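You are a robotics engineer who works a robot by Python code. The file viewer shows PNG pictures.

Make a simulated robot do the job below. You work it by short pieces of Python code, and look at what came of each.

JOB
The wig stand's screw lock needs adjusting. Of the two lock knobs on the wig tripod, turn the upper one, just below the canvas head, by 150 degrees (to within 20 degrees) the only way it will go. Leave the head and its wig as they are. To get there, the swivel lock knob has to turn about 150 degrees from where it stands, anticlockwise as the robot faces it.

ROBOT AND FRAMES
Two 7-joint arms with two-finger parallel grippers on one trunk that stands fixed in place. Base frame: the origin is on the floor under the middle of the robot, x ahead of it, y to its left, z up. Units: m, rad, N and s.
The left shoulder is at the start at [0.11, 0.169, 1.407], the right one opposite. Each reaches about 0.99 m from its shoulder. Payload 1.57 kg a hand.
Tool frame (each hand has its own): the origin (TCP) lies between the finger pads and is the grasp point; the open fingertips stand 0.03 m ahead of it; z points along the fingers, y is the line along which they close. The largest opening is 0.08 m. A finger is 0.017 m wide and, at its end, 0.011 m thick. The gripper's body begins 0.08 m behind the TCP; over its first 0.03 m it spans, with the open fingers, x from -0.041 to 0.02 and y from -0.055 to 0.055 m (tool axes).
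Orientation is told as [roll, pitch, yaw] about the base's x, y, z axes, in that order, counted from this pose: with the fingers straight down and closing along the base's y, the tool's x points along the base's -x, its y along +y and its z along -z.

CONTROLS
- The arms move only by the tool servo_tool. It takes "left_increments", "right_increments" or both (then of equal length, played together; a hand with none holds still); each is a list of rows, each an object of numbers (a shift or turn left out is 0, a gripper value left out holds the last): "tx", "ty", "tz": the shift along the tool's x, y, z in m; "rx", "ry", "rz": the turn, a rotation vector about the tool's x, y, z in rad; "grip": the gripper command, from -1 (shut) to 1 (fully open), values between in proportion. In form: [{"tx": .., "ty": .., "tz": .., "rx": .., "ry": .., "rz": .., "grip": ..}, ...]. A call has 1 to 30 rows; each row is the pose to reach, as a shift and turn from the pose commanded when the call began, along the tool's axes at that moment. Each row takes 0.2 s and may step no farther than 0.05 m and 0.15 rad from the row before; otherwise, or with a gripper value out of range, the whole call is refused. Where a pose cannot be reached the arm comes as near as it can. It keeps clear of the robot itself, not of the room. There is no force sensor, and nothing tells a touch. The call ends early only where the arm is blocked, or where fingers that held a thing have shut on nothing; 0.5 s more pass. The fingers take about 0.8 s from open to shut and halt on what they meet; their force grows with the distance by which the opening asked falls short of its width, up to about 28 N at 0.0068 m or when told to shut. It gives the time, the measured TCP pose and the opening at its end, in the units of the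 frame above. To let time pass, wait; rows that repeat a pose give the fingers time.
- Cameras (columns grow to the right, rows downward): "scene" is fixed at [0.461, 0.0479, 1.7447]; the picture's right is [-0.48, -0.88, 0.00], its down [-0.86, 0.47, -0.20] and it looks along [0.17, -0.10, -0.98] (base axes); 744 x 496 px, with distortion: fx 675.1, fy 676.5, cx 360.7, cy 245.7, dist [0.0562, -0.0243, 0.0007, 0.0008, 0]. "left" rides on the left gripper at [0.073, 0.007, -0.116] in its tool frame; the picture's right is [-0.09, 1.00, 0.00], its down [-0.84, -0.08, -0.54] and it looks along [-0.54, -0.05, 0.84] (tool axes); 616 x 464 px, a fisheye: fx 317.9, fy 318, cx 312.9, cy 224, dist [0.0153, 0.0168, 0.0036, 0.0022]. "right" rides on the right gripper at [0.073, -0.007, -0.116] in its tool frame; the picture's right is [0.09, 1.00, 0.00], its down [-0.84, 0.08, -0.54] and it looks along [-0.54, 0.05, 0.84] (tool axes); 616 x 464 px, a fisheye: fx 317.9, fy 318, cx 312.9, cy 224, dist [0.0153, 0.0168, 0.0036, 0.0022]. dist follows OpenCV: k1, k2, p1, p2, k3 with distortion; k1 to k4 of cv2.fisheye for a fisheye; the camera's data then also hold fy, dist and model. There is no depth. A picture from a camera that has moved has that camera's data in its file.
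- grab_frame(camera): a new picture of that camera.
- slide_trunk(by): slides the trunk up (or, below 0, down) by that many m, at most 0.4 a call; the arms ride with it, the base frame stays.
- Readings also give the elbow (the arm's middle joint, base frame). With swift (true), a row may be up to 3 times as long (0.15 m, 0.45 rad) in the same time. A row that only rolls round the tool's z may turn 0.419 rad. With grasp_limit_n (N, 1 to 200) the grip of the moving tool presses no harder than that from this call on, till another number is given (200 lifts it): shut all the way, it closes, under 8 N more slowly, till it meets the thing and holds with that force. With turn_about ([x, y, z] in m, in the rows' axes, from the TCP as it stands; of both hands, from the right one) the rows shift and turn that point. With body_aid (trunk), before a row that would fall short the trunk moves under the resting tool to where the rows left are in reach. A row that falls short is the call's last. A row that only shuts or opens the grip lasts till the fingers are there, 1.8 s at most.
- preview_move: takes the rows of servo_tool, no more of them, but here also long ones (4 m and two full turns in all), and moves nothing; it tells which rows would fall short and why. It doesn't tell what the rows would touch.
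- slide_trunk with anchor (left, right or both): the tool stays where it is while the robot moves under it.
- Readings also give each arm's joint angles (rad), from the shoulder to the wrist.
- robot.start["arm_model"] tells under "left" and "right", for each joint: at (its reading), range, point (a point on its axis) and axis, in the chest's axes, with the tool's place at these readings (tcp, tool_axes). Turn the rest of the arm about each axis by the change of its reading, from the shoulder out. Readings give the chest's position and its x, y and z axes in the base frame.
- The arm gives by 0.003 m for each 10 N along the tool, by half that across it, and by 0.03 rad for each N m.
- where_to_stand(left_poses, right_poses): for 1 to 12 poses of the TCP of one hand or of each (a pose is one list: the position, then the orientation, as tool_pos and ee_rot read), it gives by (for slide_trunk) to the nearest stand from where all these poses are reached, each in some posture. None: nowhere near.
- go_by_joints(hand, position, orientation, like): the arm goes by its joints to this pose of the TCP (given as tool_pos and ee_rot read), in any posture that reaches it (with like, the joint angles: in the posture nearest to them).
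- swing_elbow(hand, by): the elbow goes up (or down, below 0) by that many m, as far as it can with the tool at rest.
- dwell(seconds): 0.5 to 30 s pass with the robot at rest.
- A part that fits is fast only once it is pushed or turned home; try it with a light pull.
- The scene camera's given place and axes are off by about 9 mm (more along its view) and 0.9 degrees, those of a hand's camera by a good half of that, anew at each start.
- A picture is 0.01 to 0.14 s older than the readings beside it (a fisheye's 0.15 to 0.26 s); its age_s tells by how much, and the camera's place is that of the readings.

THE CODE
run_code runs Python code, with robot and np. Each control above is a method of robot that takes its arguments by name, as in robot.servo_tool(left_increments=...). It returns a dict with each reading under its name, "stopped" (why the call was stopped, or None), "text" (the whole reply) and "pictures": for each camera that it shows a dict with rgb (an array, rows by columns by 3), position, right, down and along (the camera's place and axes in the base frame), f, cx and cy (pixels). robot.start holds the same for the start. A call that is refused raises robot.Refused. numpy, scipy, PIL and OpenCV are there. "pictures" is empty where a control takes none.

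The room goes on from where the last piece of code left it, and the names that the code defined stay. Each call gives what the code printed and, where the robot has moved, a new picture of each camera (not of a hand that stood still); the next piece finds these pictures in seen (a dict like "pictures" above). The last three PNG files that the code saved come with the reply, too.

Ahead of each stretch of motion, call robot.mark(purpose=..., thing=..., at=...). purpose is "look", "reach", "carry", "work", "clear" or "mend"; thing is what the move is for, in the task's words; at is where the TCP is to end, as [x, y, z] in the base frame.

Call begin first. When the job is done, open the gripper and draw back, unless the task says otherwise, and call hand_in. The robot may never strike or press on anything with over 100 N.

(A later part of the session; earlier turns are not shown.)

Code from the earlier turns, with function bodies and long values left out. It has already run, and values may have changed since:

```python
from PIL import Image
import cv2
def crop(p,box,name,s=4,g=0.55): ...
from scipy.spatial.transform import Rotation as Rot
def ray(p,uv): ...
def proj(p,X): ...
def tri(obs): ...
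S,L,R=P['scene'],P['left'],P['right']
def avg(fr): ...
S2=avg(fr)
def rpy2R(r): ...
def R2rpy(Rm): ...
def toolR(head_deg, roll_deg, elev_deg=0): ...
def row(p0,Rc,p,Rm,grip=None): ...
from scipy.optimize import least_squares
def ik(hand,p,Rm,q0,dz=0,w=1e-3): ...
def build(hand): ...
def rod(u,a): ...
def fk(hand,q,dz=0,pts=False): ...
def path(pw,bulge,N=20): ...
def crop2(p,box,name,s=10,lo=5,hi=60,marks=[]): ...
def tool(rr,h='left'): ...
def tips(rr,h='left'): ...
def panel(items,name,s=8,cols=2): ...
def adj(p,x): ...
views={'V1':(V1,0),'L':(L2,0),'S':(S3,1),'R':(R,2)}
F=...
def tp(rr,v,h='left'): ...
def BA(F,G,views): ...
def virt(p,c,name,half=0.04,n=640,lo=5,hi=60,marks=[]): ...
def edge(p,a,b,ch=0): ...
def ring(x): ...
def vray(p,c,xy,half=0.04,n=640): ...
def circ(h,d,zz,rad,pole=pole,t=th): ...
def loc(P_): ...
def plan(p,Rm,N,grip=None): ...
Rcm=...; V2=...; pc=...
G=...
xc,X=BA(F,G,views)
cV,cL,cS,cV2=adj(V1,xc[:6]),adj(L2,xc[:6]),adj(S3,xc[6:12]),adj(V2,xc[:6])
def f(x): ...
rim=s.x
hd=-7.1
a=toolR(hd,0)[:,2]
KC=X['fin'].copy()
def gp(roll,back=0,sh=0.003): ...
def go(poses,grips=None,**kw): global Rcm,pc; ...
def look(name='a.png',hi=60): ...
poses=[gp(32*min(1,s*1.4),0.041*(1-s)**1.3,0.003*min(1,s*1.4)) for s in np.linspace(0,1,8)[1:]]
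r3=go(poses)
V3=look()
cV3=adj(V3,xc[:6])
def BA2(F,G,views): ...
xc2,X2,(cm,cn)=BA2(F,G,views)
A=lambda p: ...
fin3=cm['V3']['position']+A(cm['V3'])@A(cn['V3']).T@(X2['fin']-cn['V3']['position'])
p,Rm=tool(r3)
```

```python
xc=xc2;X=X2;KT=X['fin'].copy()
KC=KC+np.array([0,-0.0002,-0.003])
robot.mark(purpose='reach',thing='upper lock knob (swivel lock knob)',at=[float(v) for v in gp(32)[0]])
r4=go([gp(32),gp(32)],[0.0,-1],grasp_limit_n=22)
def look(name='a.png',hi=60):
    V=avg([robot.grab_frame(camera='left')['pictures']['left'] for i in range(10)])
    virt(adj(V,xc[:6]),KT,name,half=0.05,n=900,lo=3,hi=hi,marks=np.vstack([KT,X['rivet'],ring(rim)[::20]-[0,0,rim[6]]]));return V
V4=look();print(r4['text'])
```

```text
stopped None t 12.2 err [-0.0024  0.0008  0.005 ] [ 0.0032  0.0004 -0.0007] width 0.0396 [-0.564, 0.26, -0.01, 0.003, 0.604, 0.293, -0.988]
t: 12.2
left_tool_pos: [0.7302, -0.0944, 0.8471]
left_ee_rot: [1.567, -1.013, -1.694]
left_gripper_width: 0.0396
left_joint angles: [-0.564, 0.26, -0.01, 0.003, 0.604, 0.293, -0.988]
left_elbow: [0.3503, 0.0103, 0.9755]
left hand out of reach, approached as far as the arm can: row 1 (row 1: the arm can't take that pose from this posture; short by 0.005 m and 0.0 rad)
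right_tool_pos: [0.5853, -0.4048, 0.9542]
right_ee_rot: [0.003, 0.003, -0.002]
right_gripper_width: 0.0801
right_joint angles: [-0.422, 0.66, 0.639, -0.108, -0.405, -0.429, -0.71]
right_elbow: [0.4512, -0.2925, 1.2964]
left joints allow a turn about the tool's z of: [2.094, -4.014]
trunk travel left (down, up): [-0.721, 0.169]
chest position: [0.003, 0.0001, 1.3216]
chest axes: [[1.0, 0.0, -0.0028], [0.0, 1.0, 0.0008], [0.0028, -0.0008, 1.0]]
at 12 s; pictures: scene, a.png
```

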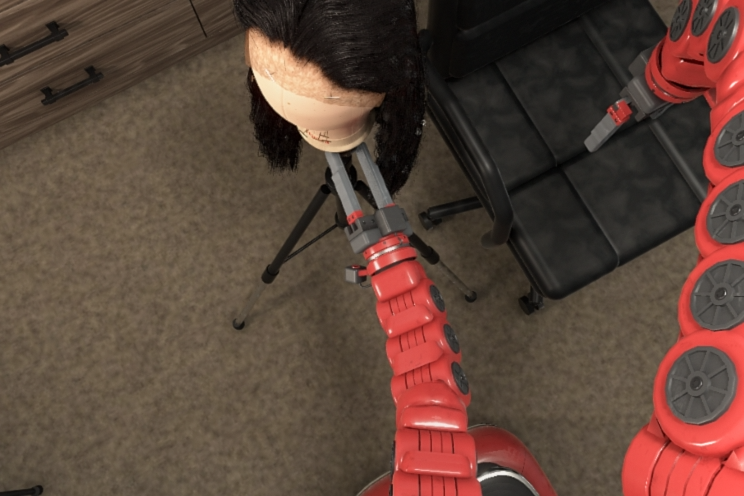

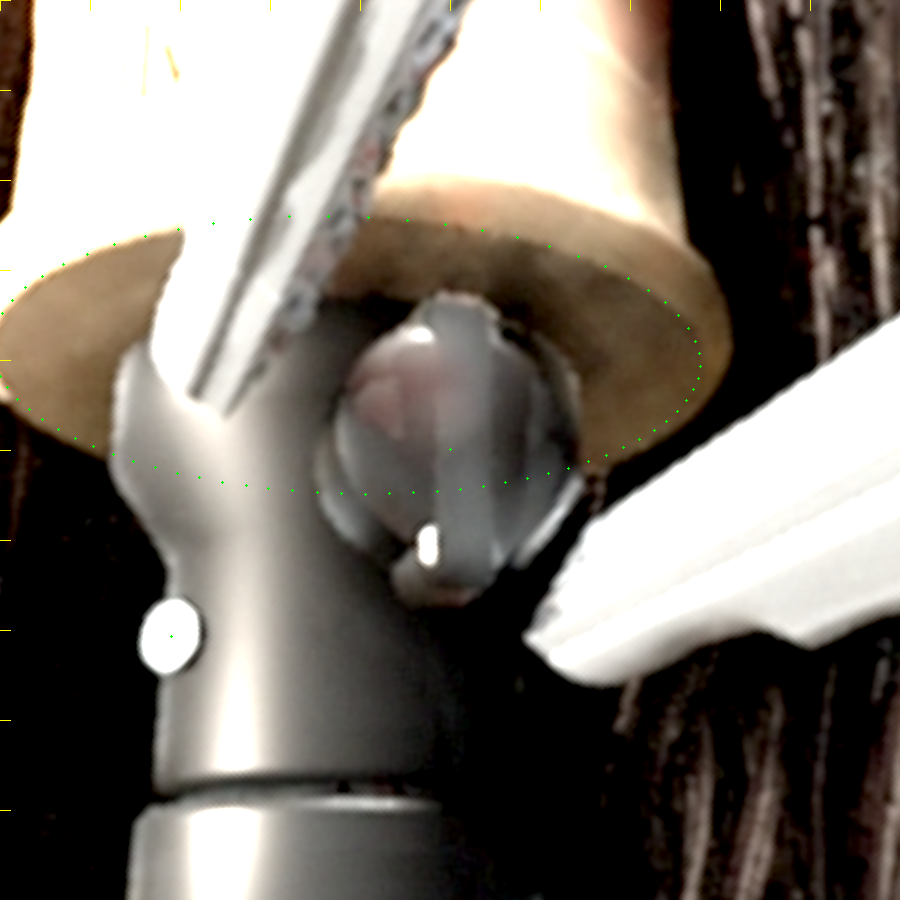

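```python
q=np.array(r4['left_joint angles'])
for dz in [0,-0.03,-0.06,-0.1,-0.15,-0.2]:
    q,e,m=ik('left',*gp(32),q,dz,w=1e-6)
    p,Rm=fk('left',q,dz);J=[]
    for i in range(7):
        dq=q.copy();dq[i]+=1e-5;pp,RR=fk('left',dq,dz);J.append(np.r_[pp-p,0.3*Rot.from_matrix(RR@Rm.T).as_rotvec()]/1e-5)
    print(dz,q.round(2),round(e,4),np.linalg.svd(np.array(J))[1].round(3))
print(robot.where_to_stand(left_poses=[list(map(float,np.r_[gp(t,b)[0],R2rpy(gp(t,b)[1])])) for t in (35,-46) for b in (0,0.02,0.1)])['text'])
print('armrest',tri([(cS,(503,205)),(adj(R,xc[12:18]),(368,100)),(cL,(56,100))]))
```

```text
0 [-0.54  0.29 -0.02 -0.05  0.55  0.33 -0.91] 0.0041 [3.441 1.672 0.666 0.457 0.163 0.   ]
-0.03 [-0.26  0.22 -0.16  0.07  0.49  0.25 -1.19] 0.0 [3.444 1.609 0.726 0.471 0.153 0.067]
-0.06 [-0.09  0.18 -0.25  0.13  0.42  0.2  -1.35] 0.0 [3.38  1.581 0.769 0.449 0.16  0.079]
-0.1 [-0.06  0.15 -0.3   0.2   0.52  0.14 -1.58] 0.0 [3.3   1.615 0.782 0.406 0.217 0.071]
-0.15 [-0.03  0.13 -0.37  0.25  0.79  0.09 -2.02] 0.0 [3.147 1.767 0.786 0.342 0.293 0.059]
-0.2 [ 0.03  0.12 -0.46  0.29  1.19  0.07 -2.61] 0.0 [2.954 1.952 0.789 0.39  0.263 0.044]
by: -0.2
armrest (array([ 0.6033, -0.3252,  0.5955]), [0.0142, 0.0152, 0.003])
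at 12 s; pictures: scene
```

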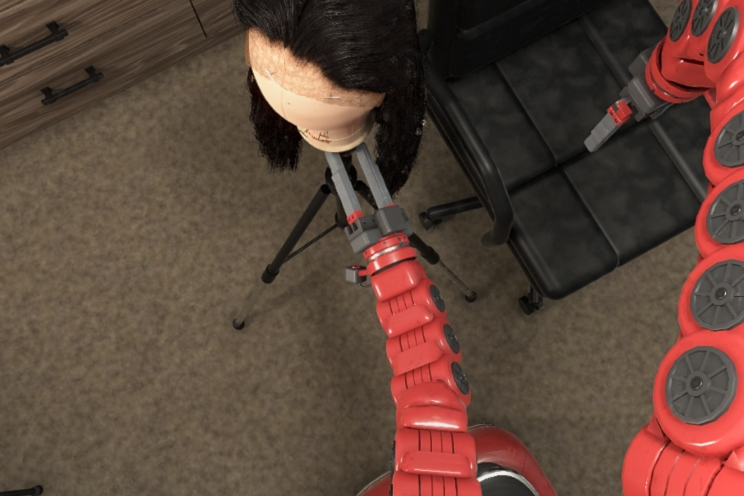

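```python
pm,Rm=tool(r4)
robot.mark(purpose='mend',thing='upper lock knob (swivel lock knob)',at=[float(v) for v in pm-0.022*a])
r5=robot.servo_tool(left_increments=[{'tz':-0.012},{'tz':-0.022}]);print(r5['text'])
print(tool(r5)[0]-(pc-0.022*a),tool(r5)[0]-(pm-0.022*a))
if (KT-tool(r5)[0])@a>0.044:
    r6=robot.slide_trunk(by=-0.08,anchor='left');print(r6['text'])
    V6=look()
```

```text
t: 13.1
left_tool_pos: [0.7126, -0.0916, 0.8472]
left_ee_rot: [1.567, -1.013, -1.694]
left_gripper_width: 0.0396
left_joint angles: [-0.543, 0.197, -0.03, 0.096, 0.693, 0.25, -1.159]
left_elbow: [0.3176, 0.0261, 0.9478]
right_tool_pos: [0.5857, -0.4051, 0.9538]
right_ee_rot: [0.003, 0.003, -0.002]
right_gripper_width: 0.0801
right_joint angles: [-0.421, 0.658, 0.637, -0.108, -0.403, -0.429, -0.71]
right_elbow: [0.4512, -0.2925, 1.2964]
left joints allow a turn about the tool's z of: [2.269, -4.014]
trunk travel left (down, up): [-0.721, 0.169]
chest position: [0.0034, -0.0001, 1.3216]
chest axes: [[1.0, 0.0, -0.0031], [0.0, 1.0, 0.001], [0.0031, -0.001, 1.0]]
[0.0018 0.0009 0.0051] [0.0042 0.0001 0.0001]
t: 15.1
left_tool_pos: [0.7116, -0.0907, 0.8476]
left_ee_rot: [1.569, -1.014, -1.693]
left_gripper_width: 0.0396
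left_joint angles: [-0.302, 0.131, -0.183, 0.248, 0.853, 0.136, -1.724]
left_elbow: [0.2873, 0.0238, 0.8776]
right_tool_pos: [0.5862, -0.4052, 0.8762]
right_ee_rot: [0.003, 0.003, -0.002]
right_gripper_width: 0.0801
right_joint angles: [-0.422, 0.656, 0.637, -0.106, -0.394, -0.431, -0.712]
right_elbow: [0.4527, -0.2888, 1.2139]
trunk travel left (down, up): [-0.641, 0.249]
chest position: [0.0041, -0.0016, 1.2406]
chest axes: [[1.0, 0.0001, -0.0029], [-0.0001, 1.0, 0.0008], [0.0029, -0.0008, 1.0]]
at 15 s; pictures: scene, right, left, a.png
```

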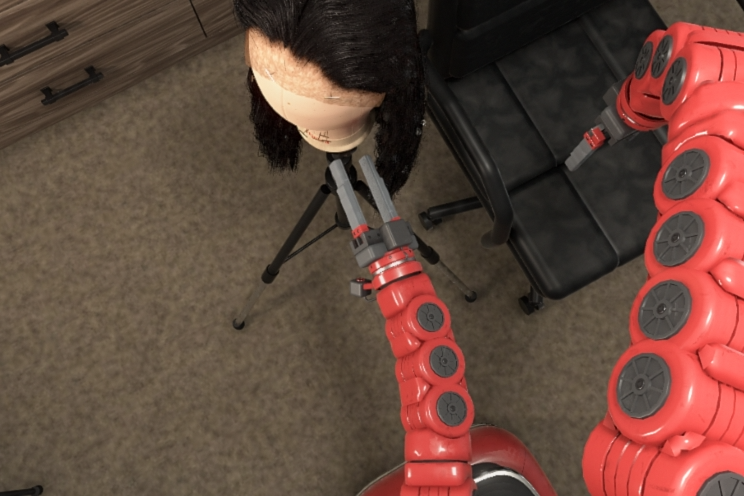

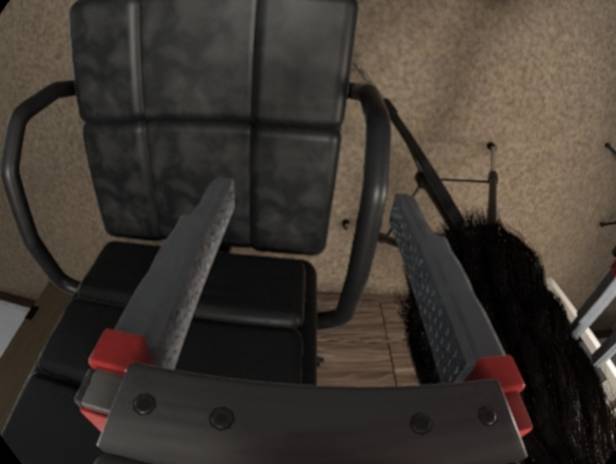

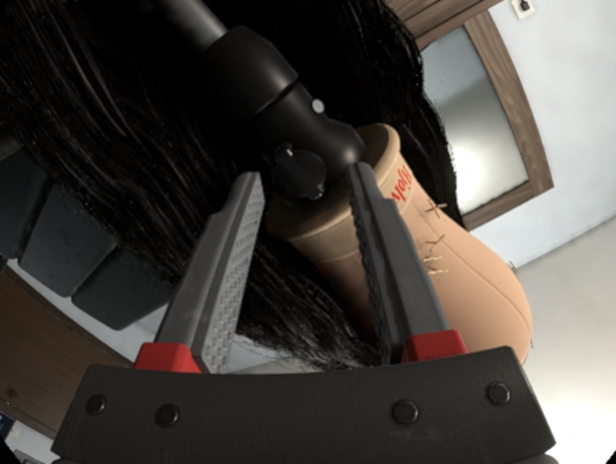

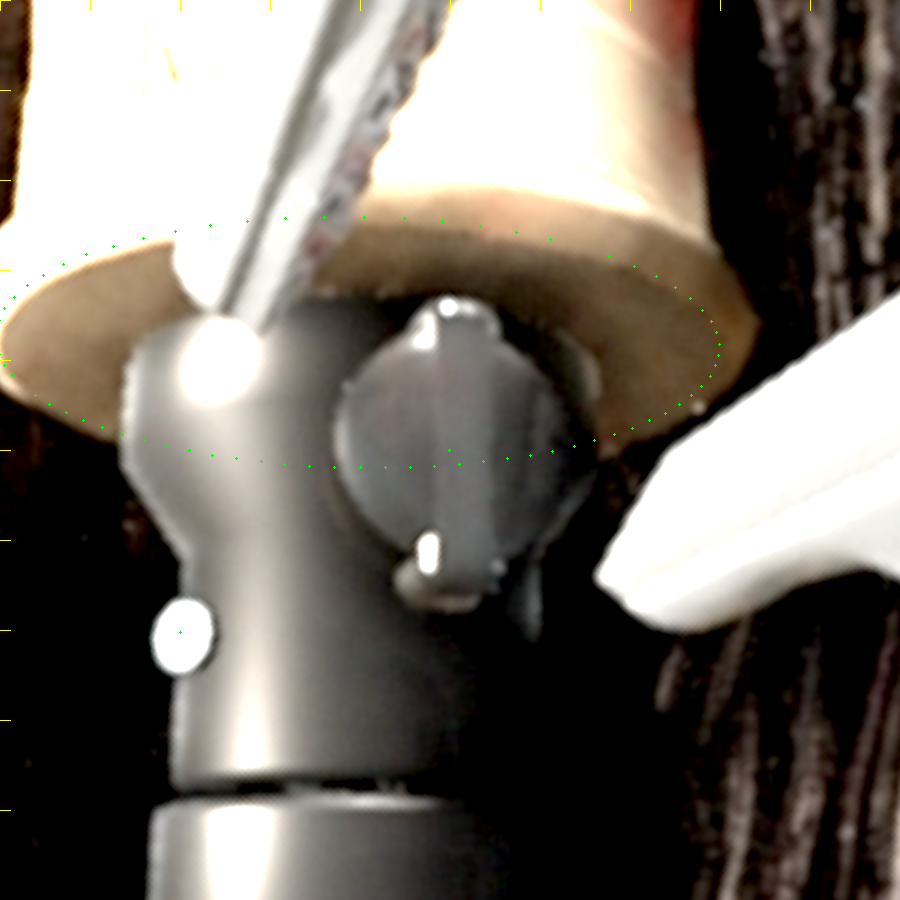

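```python
pc,Rcm=tool(r6)
KC=KT+np.array([0,-0.0003,-0.0004])+0.0005*a
poses=[gp(32,0.012),gp(32,0.004),gp(32,0)]
print(robot.preview_move(left_increments=[row(pc,Rcm,*w) for w in poses+[gp(t) for t in np.linspace(32,-46,11)[1:]]])['text'])
robot.mark(purpose='reach',thing='upper lock knob (swivel lock knob)',at=[float(v) for v in poses[-1][0]])
r7=go(poses);V7=look()
p,Rm=tool(r7);print('knob in tool',Rm.T@(KT-p))
panel([(V7,(303,190),55,proj(adj(V7,xc[:6]),[tp(r7,[-0.003,0,0.024])]),70)],'b.png',s=8,cols=1)
```

```text
every row is in reach
stopped None t 16.9 err [-0.0001 -0.0007 -0.0006] [ 0.0039 -0.0007  0.0003] width 0.0396 [-0.347, 0.168, -0.138, 0.206, 0.846, 0.155, -1.606]
knob in tool [-0.0033  0.0014  0.0244]
at 17 s; pictures: scene, left, a.png, b.png
```

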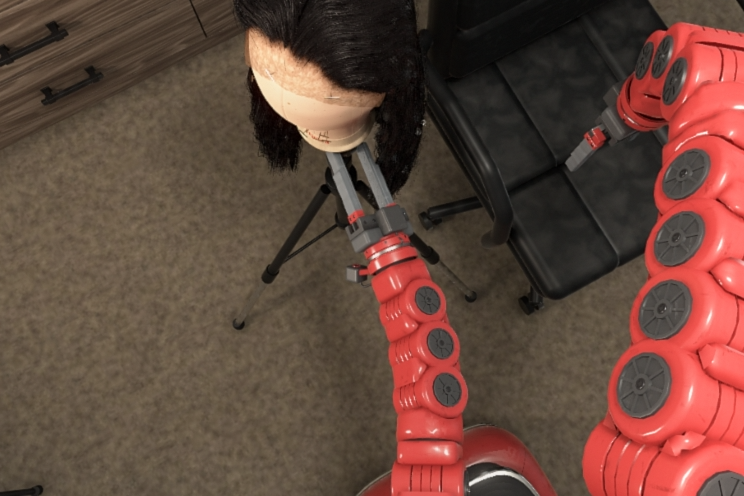

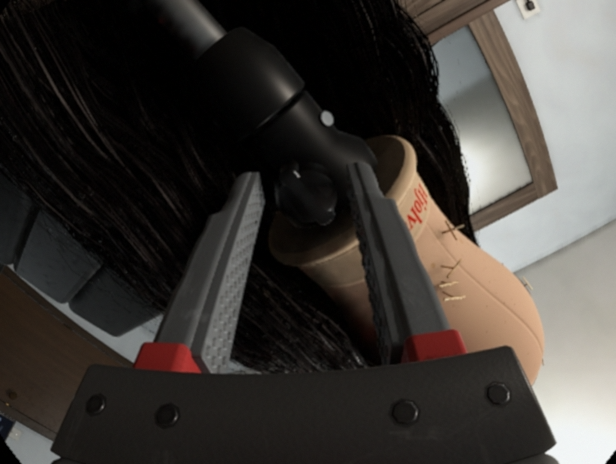

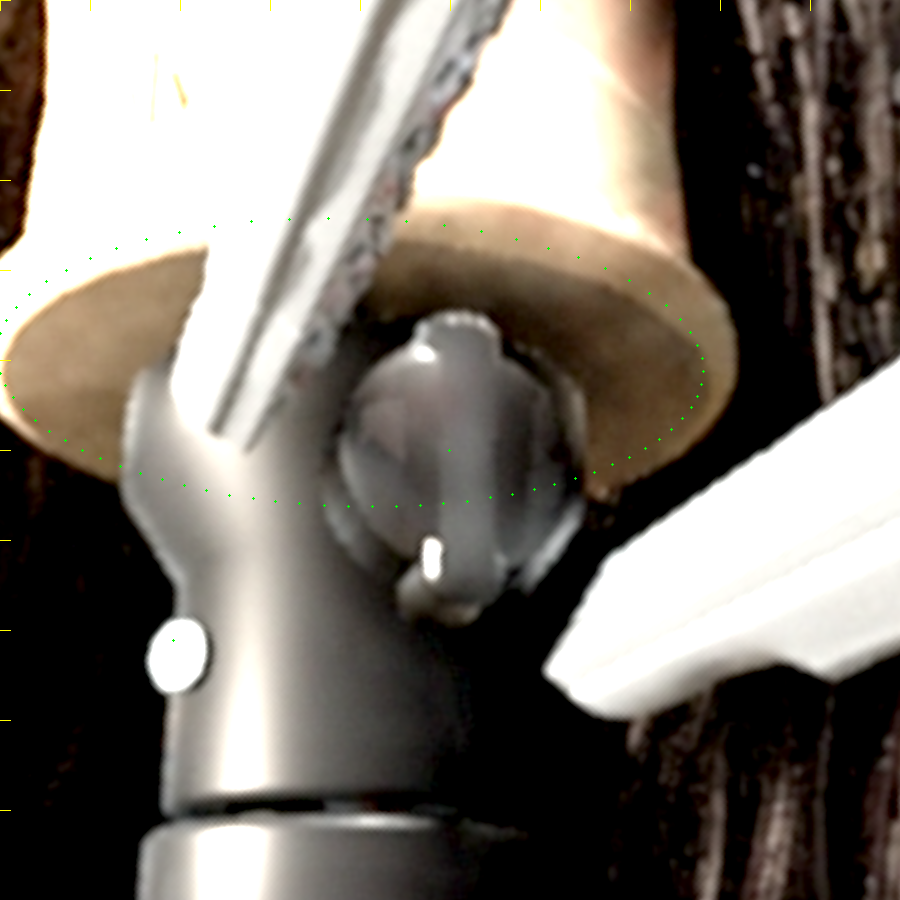

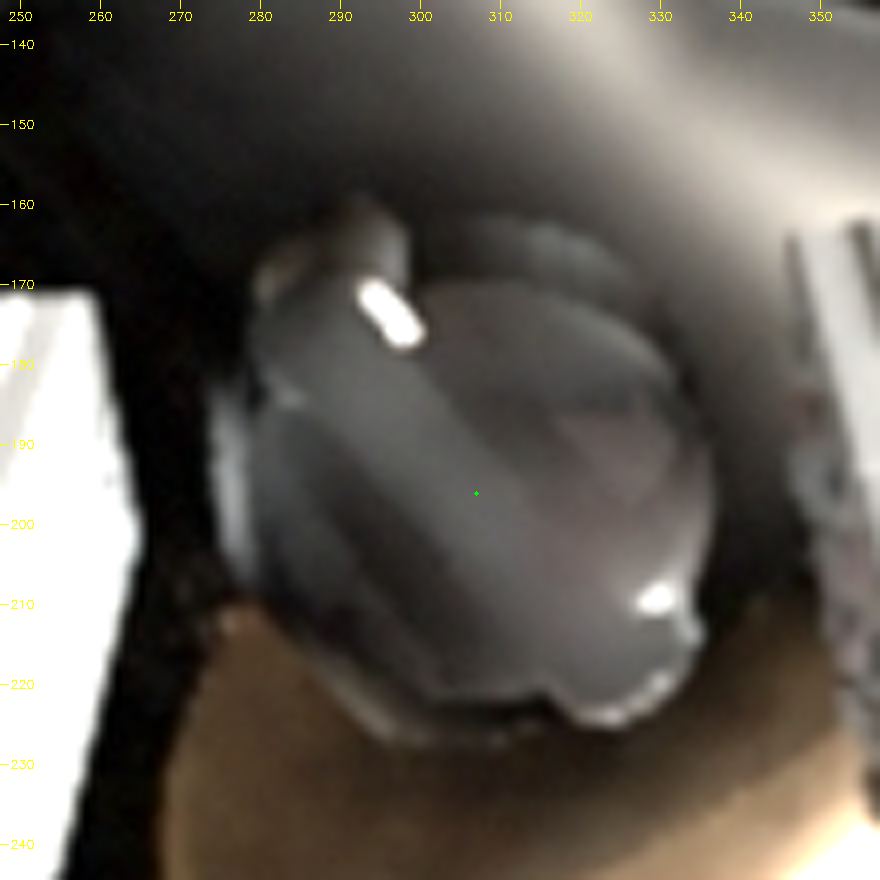

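```python
def shift(Sa,Sb,box):
    g=lambda S_:S_['rgb'][box[1]:box[3],box[0]:box[2]].mean(2).astype(np.float32)
    w=np.eye(2,3,dtype=np.float32);cc,w=cv2.findTransformECC(g(Sa),g(Sb),w,cv2.MOTION_TRANSLATION,(3,100,1e-6),None,1);return w[:,2].round(2),round(cc,3)
def standcheck():
    Sn=avg([robot.grab_frame(camera='scene')['pictures']['scene'] for i in range(6)])
    for n,b in dict(head=(240,20,400,115),neck=(295,122,332,147),footL=(225,260,290,335),footR=(418,242,482,305),drawer=(30,55,110,110)).items():print(n,shift(S2,Sn,b))
    return Sn
S7=standcheck()
```

```text
head (array([0.01, 0.01], dtype=float32), 1.0)
neck (array([0.01, 0.  ], dtype=float32), 1.0)
footL (array([0.03, 0.02], dtype=float32), 0.99)
footR (array([-0.  , -0.16], dtype=float32), 0.826)
drawer (array([0., 0.], dtype=float32), 1.0)
at 17 s; pictures: none, as the robot has not moved
```

```python
def track(Va,Vb,uv,guess,hw=9):
    g=lambda V:V['rgb'].mean(2).astype(np.float32)
    T=cv2.getRectSubPix(g(Va),(2*hw+1,2*hw+1),tuple(map(float,uv)));I=cv2.getRectSubPix(g(Vb),(2*hw+17,2*hw+17),tuple(map(float,guess)))
    m=cv2.matchTemplate(I,T,cv2.TM_CCOEFF_NORMED);y,x=np.unravel_index(m.argmax(),m.shape)
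    w=np.array([[1,0,x],[0,1,y]],np.float32)
    try: cc,w=cv2.findTransformECC(T,I,w,cv2.MOTION_TRANSLATION,(3,100,1e-6),None,1)
    except Exception: pass
    return np.array(guess)+w[:,2]-8
nm=['rivet','pinA','pinB','H']
for tag,V,rr in [('V3',V3,r3),('V4',V4,r4),('V6',V6,r6),('V7',V7,r7)]:
    cv_=adj(V,xc[:6]);ob=np.array([track(V3,V,F[n][1]['V3'],proj(cv_,X[n])[0],hw=9 if n=='rivet' else 5) for n in nm])
    p,Rm=tool(rr)
    s=least_squares(lambda t:(proj(cv_,[X[n]+t for n in nm])-ob).ravel(),np.zeros(3),x_scale=1e-3)
    print(tag,p,'off',s.x,s.fun.round(1),'knob in tool',Rm.T@(KT+s.x-p), 'far',track(V3,V,(553,187),(553,187)).round(1),track(V3,V,(493,20),(493,20)).round(1))
```

```text
V3 [ 0.7338 -0.0953  0.8466] off [ 0.001  -0.0006 -0.0013] [-0.1  0.   0.  -0.1  0.  -0.1  0.1  0.1] knob in tool [-0.0001 -0.0021  0.0245] far [553. 187.] [493.  20.]
V4 [ 0.7302 -0.0944  0.8471] off [-0.0006  0.0004 -0.0004] [-0.2  0.1 -0.1 -0.   0.1 -0.1  0.1  0.1] knob in tool [-0.0004 -0.0016  0.0265] far [553.3 188. ] [492.9  21.3]
V6 [ 0.7116 -0.0907  0.8476] off [ 0.0003 -0.0003 -0.0007] [-0.2  0.2 -0.  -0.3  0.   0.1  0.2  0. ] knob in tool [-0.0008 -0.0037  0.0464] far [550.  186.1] [488.6  21.1]
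V7 [ 0.7327 -0.096   0.8434] off [ 0.0009 -0.001  -0.0018] [-0.5  0.3  0.6 -0.8 -0.2  0.1  0.2  0.4] knob in tool [-0.0023 -0.0002  0.0255] far [553.6 187.8] [493.8  21.4]
at 17 s; pictures: none, as the robot has not moved
```

```python
r8=go([gp(32)],[-1],grasp_limit_n=22);V8=look();S8=standcheck()
print(r8['text'])
```

```text
stopped None t 17.9 err [ 0.0007  0.0013 -0.0006] [-0.0027  0.0009  0.0013] width 0.0264 [-0.34, 0.168, -0.141, 0.206, 0.848, 0.155, -1.616]
head (array([ 0.03, -0.02], dtype=float32), 1.0)
neck (array([-0.  , -0.02], dtype=float32), 1.0)
footL (array([0.03, 0.  ], dtype=float32), 0.989)
footR (array([ 0.04, -0.14], dtype=float32), 0.834)
drawer (array([-0.01,  0.  ], dtype=float32), 1.0)
t: 17.9
left_tool_pos: [0.7335, -0.094, 0.8434]
left_ee_rot: [1.572, -1.011, -1.693]
left_gripper_width: 0.0264
left_joint angles: [-0.34, 0.168, -0.141, 0.206, 0.848, 0.155, -1.616]
left_elbow: [0.3139, 0.0283, 0.885]
right_tool_pos: [0.5863, -0.4047, 0.8761]
right_ee_rot: [0.003, 0.003, -0.002]
right_gripper_width: 0.0801
right_joint angles: [-0.421, 0.656, 0.637, -0.106, -0.394, -0.431, -0.712]
right_elbow: [0.4527, -0.2888, 1.2139]
left joints allow a turn about the tool's z of: [1.571, -4.538]
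trunk travel left (down, up): [-0.641, 0.249]
chest position: [0.0032, 0.0, 1.2418]
chest axes: [[1.0, 0.0002, -0.003], [-0.0002, 1.0, 0.0005], [0.003, -0.0005, 1.0]]
at 18 s; pictures: scene, left, a.png
```

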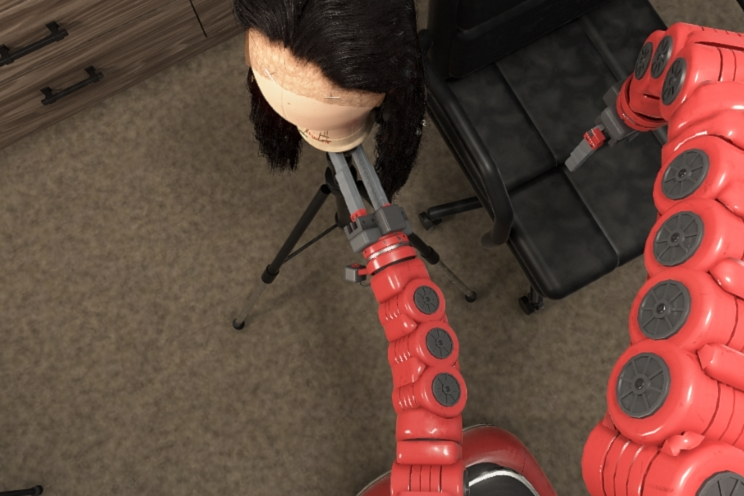

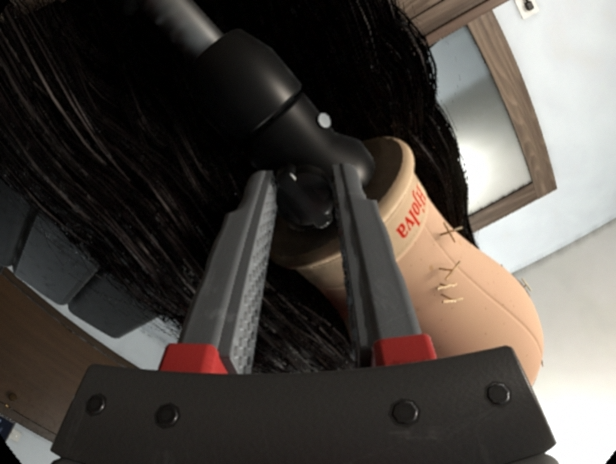

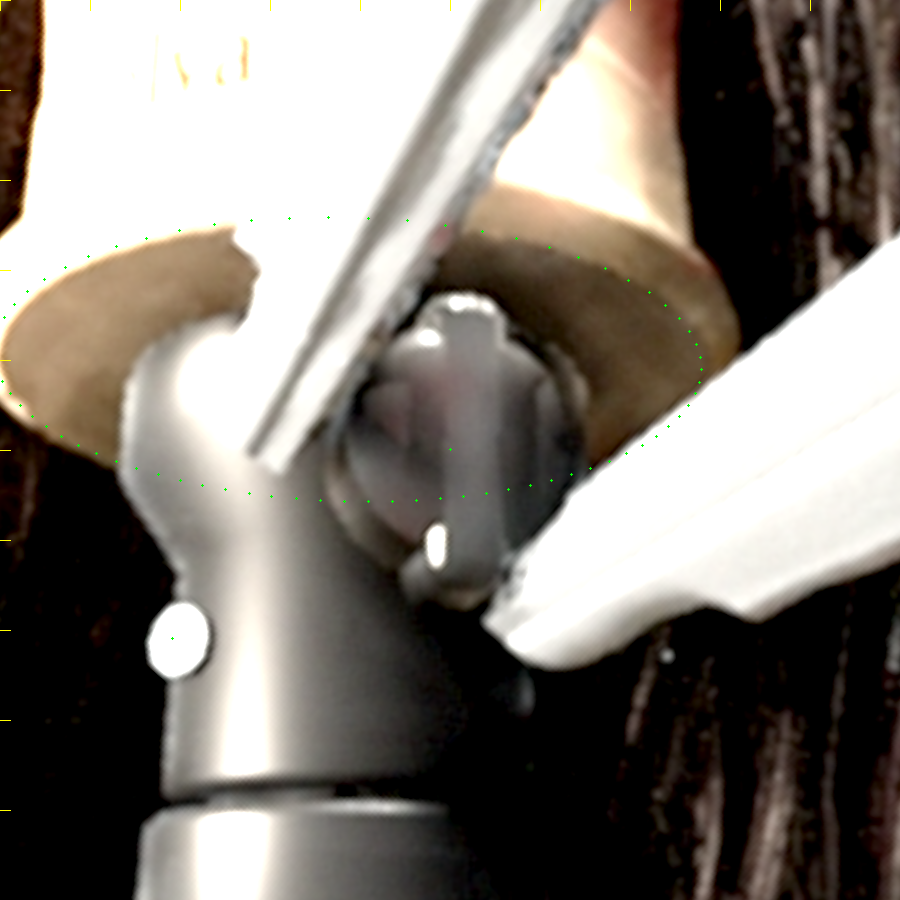

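```python
def turn(deg,n,piv=(-0.0025,0,0.025)):
    global pc,Rcm
    piv=np.array(piv);Rn=Rcm@Rot.from_rotvec([0,0,np.radians(deg)]).as_matrix();pn=pc+Rcm@piv-Rn@piv
    robot.mark(purpose='work',thing='upper lock knob (swivel lock knob)',at=[float(v) for v in pn])
    rr=robot.servo_tool(left_increments=[{'rz':float(np.radians(deg)*s)} for s in np.linspace(0,1,n+1)[1:]],turn_about=[float(v) for v in piv])
    pc,Rcm=pn,Rn;p,Rm=tool(rr);print(rr['text']);print('err',p-pc,Rot.from_matrix(Rcm.T@Rm).as_rotvec());return rr
r9=turn(-75,10);V9=look();S9=standcheck()
```

```text
t: 20.5
left_tool_pos: [0.7318, -0.0986, 0.8446]
left_ee_rot: [-1.578, -0.821, 1.453]
left_gripper_width: 0.026
left_joint angles: [-0.466, 0.173, -0.073, 0.208, 1.004, 0.166, -0.337]
left_elbow: [0.3168, 0.0262, 0.8815]
right_tool_pos: [0.5864, -0.4051, 0.8759]
right_ee_rot: [0.003, 0.003, -0.002]
right_gripper_width: 0.0801
right_joint angles: [-0.421, 0.656, 0.635, -0.106, -0.393, -0.431, -0.712]
right_elbow: [0.4527, -0.2888, 1.2139]
left joints allow a turn about the tool's z of: [2.793, -3.316]
trunk travel left (down, up): [-0.641, 0.249]
chest position: [0.0035, -0.0009, 1.2417]
chest axes: [[1.0, 0.0, -0.0028], [0.0, 1.0, 0.001], [0.0028, -0.001, 1.0]]
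err [-0.0006 -0.0002  0.0003] [ 0.0027 -0.0042  0.0007]
head (array([-0.01, -0.02], dtype=float32), 0.999)
neck (array([-0.05, -0.04], dtype=float32), 0.998)
footL (array([0.02, 0.01], dtype=float32), 0.993)
footR (array([0.62, 0.14], dtype=float32), 0.68)
drawer (array([ 0., -0.], dtype=float32), 1.0)
at 21 s; pictures: scene, left, a.png
```

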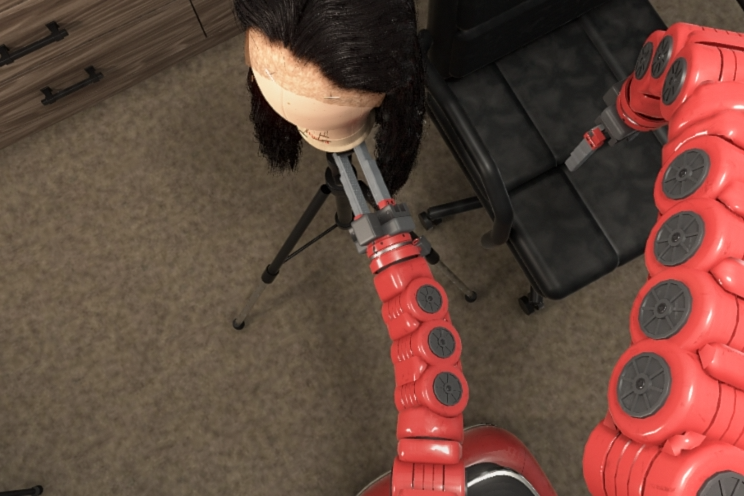

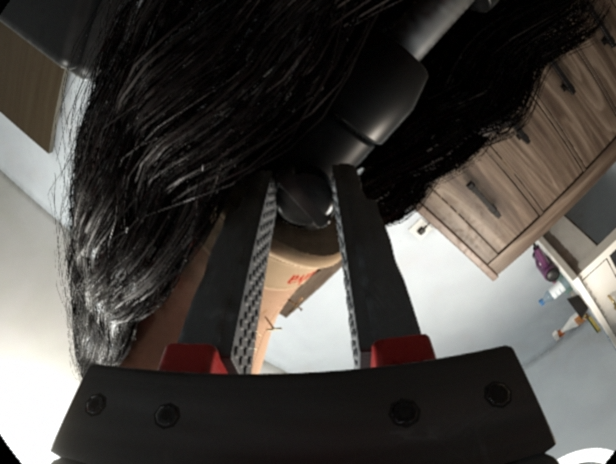

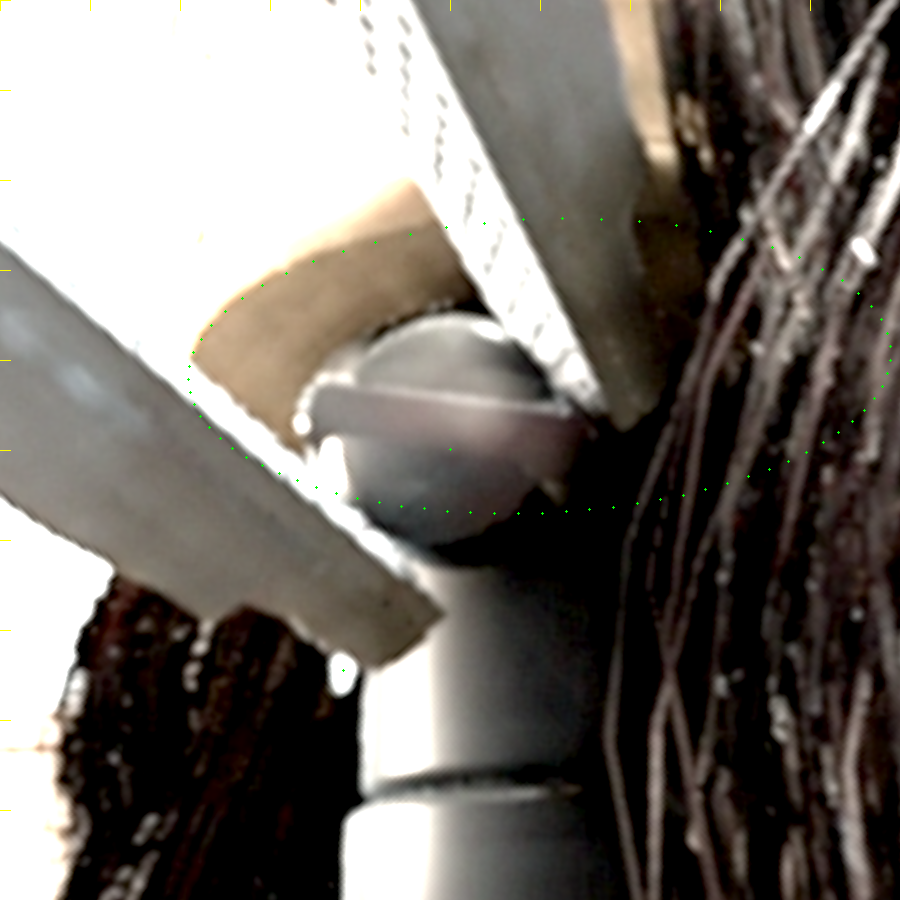

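```python
def face(V,hi=55,half=0.025,n=600,ang=None):
    p=adj(V,xc[:6]);c0=KT-0.006*a;rt=np.cross(a,[0,0,1]);dn=np.array([0,0,-1.])
    g=np.linspace(-half,half,n);U,Vv=np.meshgrid(g,g)
    uv=proj(p,c0+U.reshape(-1,1)*rt+Vv.reshape(-1,1)*dn).reshape(n,n,2).astype(np.float32)
    im=cv2.remap(V['rgb'].astype(np.float32),uv[...,0],uv[...,1],cv2.INTER_CUBIC)
    im=(np.clip((im-3)/(hi-3),0,1)**0.8*255).astype(np.uint8)
    if ang is not None:
        d=np.array([-np.sin(np.radians(ang)),-np.cos(np.radians(ang))])
        for t in np.arange(-290,291,20):cv2.circle(im,tuple(int(v) for v in n/2+t*d),1,(0,255,0),-1)
    return im
Image.fromarray(np.hstack([face(V2,ang=0),face(V8,ang=0),face(V9,ang=75)])).save('a.png')
```

```text
at 21 s; pictures: a.png
```

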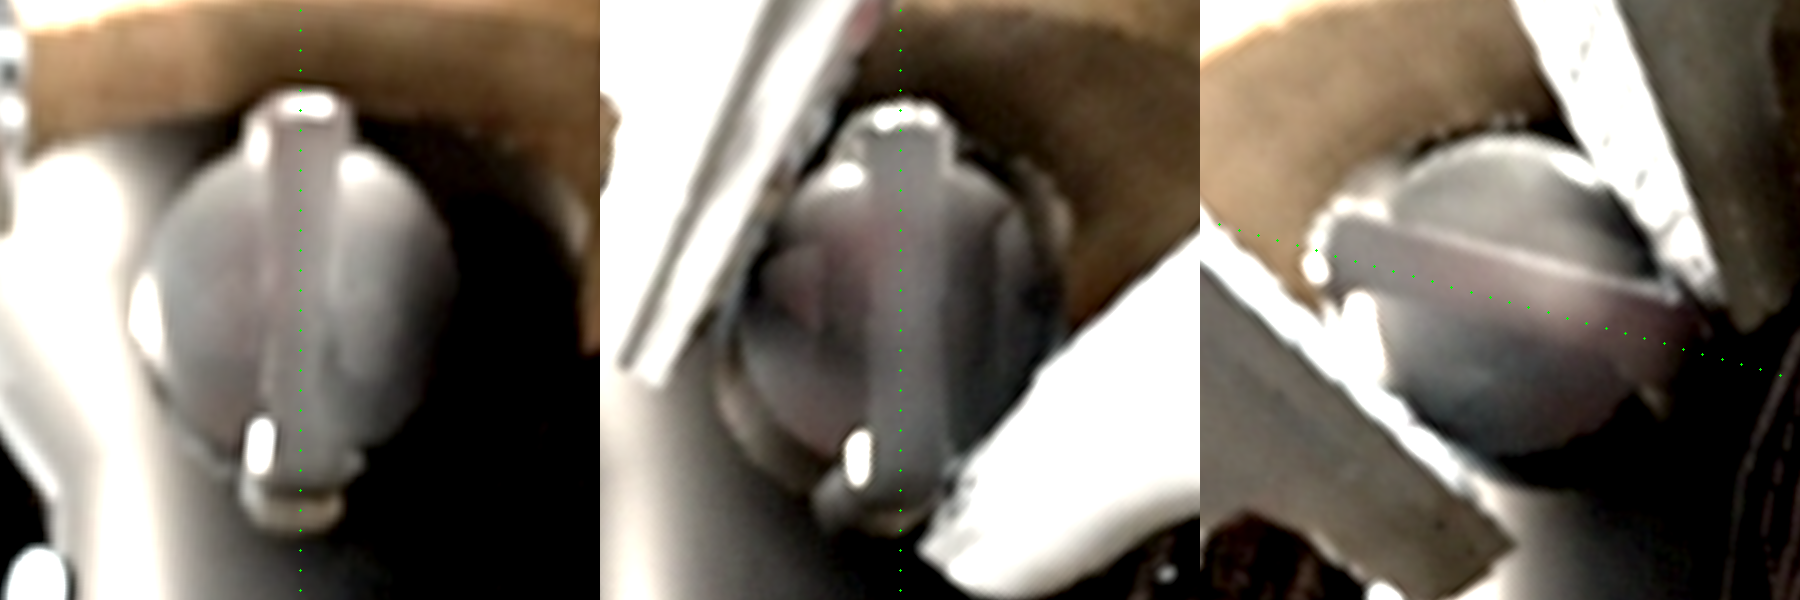

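```python
PV=pc+Rcm@np.array([-0.0025,0,0.025])
def pp(roll,sh,dy=0):
    Rm=toolR(hd,roll);return PV+np.array([0,dy,0])-Rm@np.array([-sh,0,0.025]),Rm
rolls=[-39,-35,-31,-27,-21,-13,-5,3,11,19,27,34]
poses=[(pc,Rcm)]+[pp(t,0.0025+0.001*(t+43)/77,0.0007*(t+43)/77) for t in rolls]
grips=[-0.22,-0.22]+[0.02]*(len(rolls)-1)
robot.mark(purpose='reach',thing='upper lock knob (swivel lock knob)',at=[float(v) for v in poses[-1][0]])
r10=go(poses,grips);V10=look();S10=standcheck()
Image.fromarray(np.hstack([face(V9,ang=75),face(V10,ang=75)])).save('a.png')
panel([(V10,(303,190),55,proj(adj(V10,xc[:6]),[tp(r10,[-0.0035,0,0.025])]),70)],'b.png',s=8,cols=1)
```

```text
stopped None t 24.1 err [ 0.0003 -0.0018 -0.0005] [-0.0032 -0.0041  0.0044] width 0.0412 [-0.281, 0.166, -0.175, 0.197, 0.728, 0.159, -1.59]
head (array([-0.04, -0.02], dtype=float32), 0.999)
neck (array([-0.03, -0.05], dtype=float32), 0.997)
footL (array([0.05, 0.01], dtype=float32), 0.989)
footR (array([ 0.  , -0.18], dtype=float32), 0.827)
drawer (array([-0.,  0.], dtype=float32), 1.0)
at 24 s; pictures: scene, left, a.png, b.png
```

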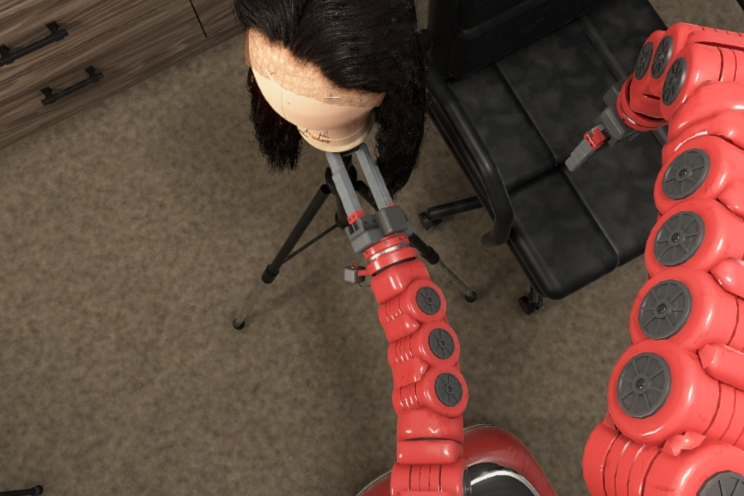

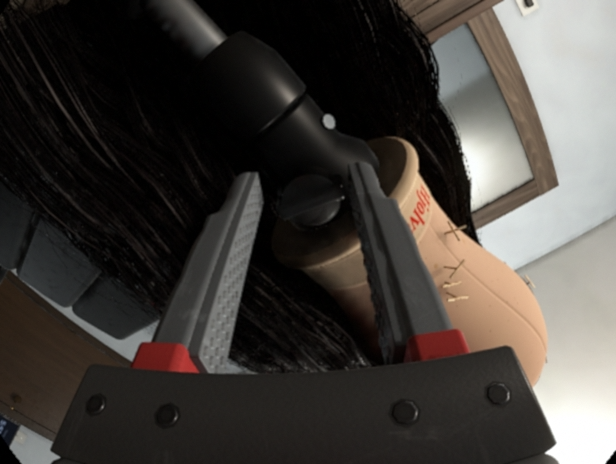

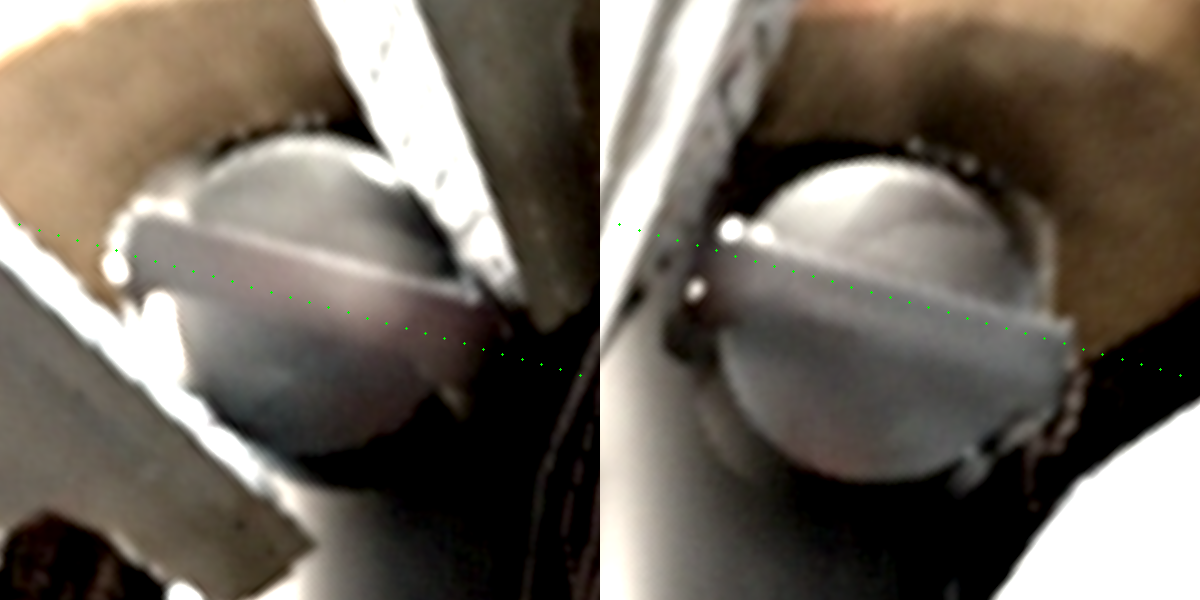

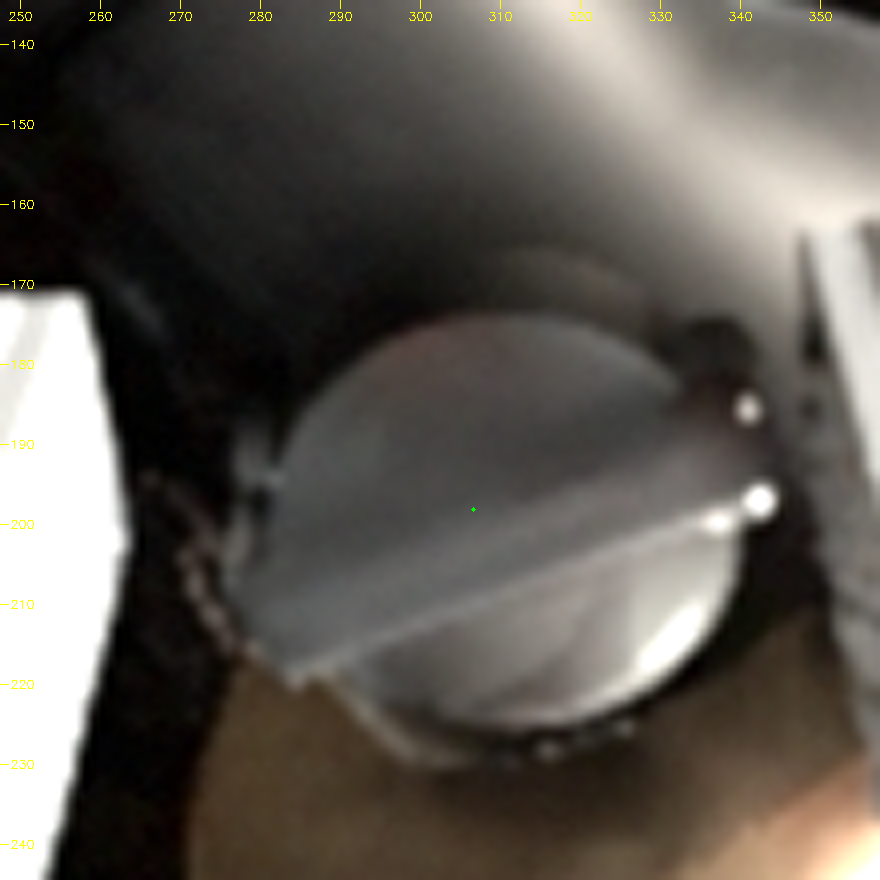

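```python
r11=go([(pc,Rcm)],[-1]);V11=look('b.png')
if 0.025<r11['left_gripper_width']<0.037:
    r12=turn(-72,10,piv=(-0.0035,0,0.025));V12=look('b.png');S12=standcheck()
    Image.fromarray(np.hstack([face(V11,ang=75),face(V12,ang=150)])).save('a.png')
```

```text
stopped None t 24.8 err [ 0.0015 -0.0009  0.0001] [-0.0055 -0.0018  0.0014] width 0.0346 [-0.276, 0.168, -0.176, 0.195, 0.731, 0.161, -1.592]
t: 27.3
left_tool_pos: [0.7318, -0.1006, 0.8429]
left_ee_rot: [-1.582, -0.909, 1.452]
left_gripper_width: 0.0343
left_joint angles: [-0.414, 0.171, -0.103, 0.202, 0.908, 0.162, -0.38]
left_elbow: [0.3147, 0.0229, 0.8803]
right_tool_pos: [0.5861, -0.4051, 0.876]
right_ee_rot: [0.003, 0.003, -0.002]
right_gripper_width: 0.0801
right_joint angles: [-0.421, 0.656, 0.635, -0.106, -0.393, -0.431, -0.712]
right_elbow: [0.4505, -0.2874, 1.2133]
left joints allow a turn about the tool's z of: [2.793, -3.316]
trunk travel left (down, up): [-0.641, 0.249]
chest position: [0.0031, -0.001, 1.2417]
chest axes: [[1.0, -0.0001, -0.0026], [0.0001, 1.0, 0.0011], [0.0026, -0.0011, 1.0]]
err [-0.0005 -0.0025 -0.0005] [ 0.0072 -0.0031  0.0014]
head (array([0.16, 0.02], dtype=float32), 0.998)
neck (array([0.12, 0.13], dtype=float32), 0.991)
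footL (array([0.03, 0.  ], dtype=float32), 0.993)
footR (array([ 0.39, -0.06], dtype=float32), 0.737)
drawer (array([-0.,  0.], dtype=float32), 1.0)
at 27 s; pictures: scene, left, b.png, a.png
```

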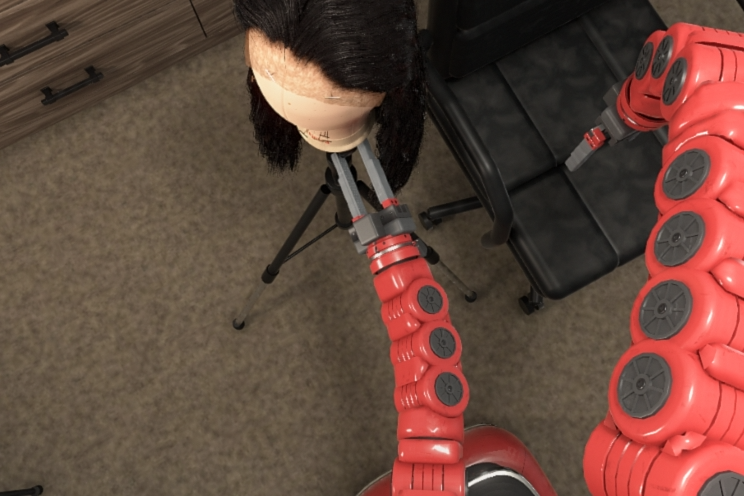

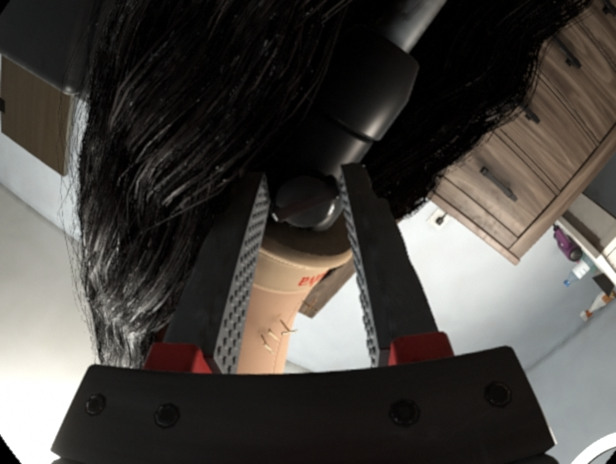

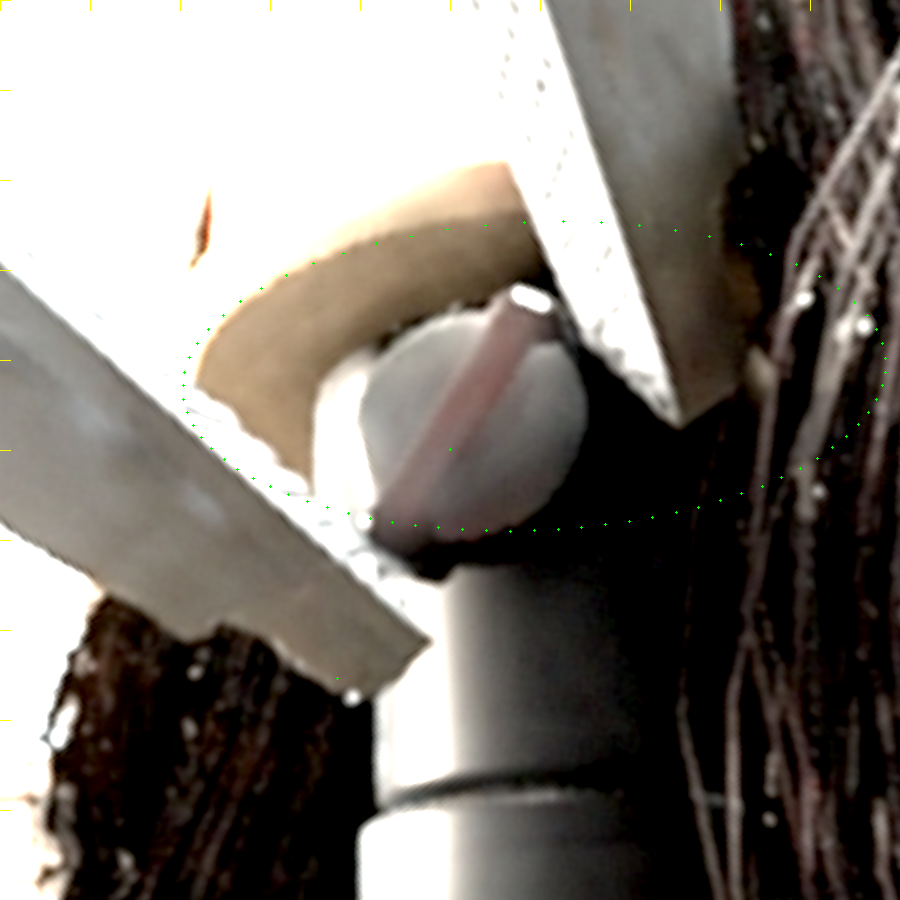

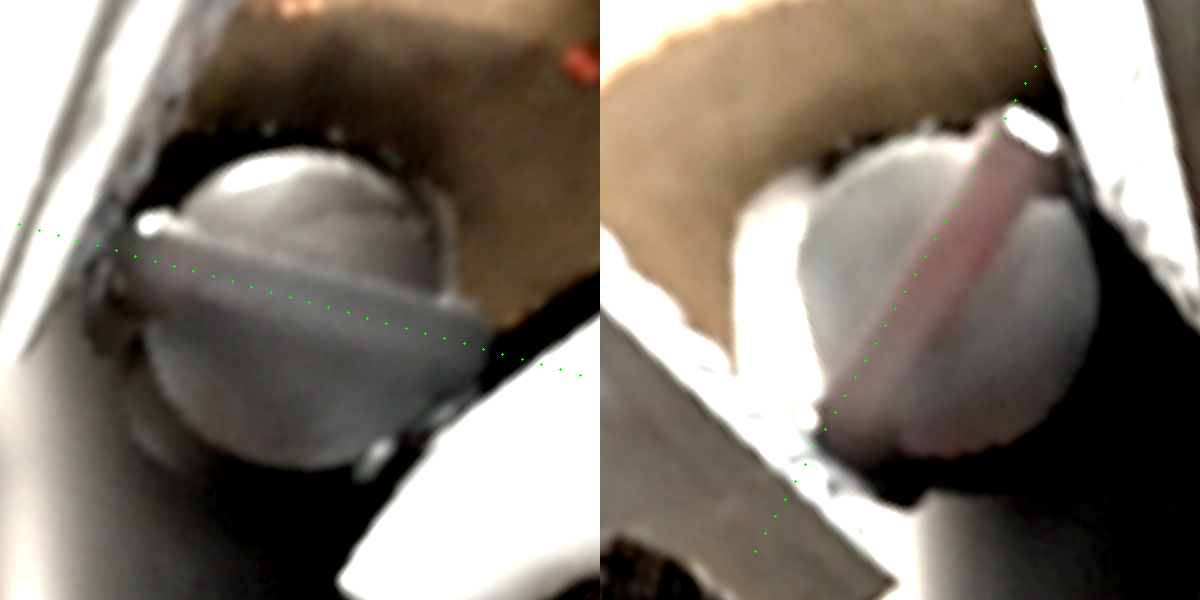

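```python
lf=np.cross([0,0,1],a)
poses=[(pc,Rcm)]+[(pc-b*a+l*lf,Rcm) for b,l in [(0.008,0),(0.022,0),(0.045,0.003),(0.07,0.01),(0.095,0.018),(0.115,0.025),(0.13,0.03)]]
grips=[-0.03]*6+[1,1]
pv=robot.preview_move(left_increments=[row(pc,Rcm,*w) for w in poses])['text'];print(pv)
if pv.startswith('every'):
    robot.mark(purpose='clear',thing='upper lock knob (swivel lock knob)',at=[float(v) for v in poses[-1][0]])
    r13=go(poses,grips);V13=look('b.png');S13=standcheck()
    Image.fromarray(np.hstack([face(V2,ang=0),face(V13,ang=150)])).save('a.png')
```

```text
every row is in reach
stopped None t 29.9 err [ 0.0004 -0.0029 -0.0003] [ 0.0041 -0.0001  0.0014] width 0.0795 [-0.356, -0.007, -0.237, 0.38, 0.833, 0.087, -0.639]
head (array([0.03, 0.01], dtype=float32), 0.999)
neck (array([0.01, 0.05], dtype=float32), 0.998)
footL (array([0.01, 0.01], dtype=float32), 0.997)
footR (array([0.61, 0.09], dtype=float32), 0.873)
drawer (array([ 0., -0.], dtype=float32), 1.0)
at 30 s; pictures: scene, left, b.png, a.png
```

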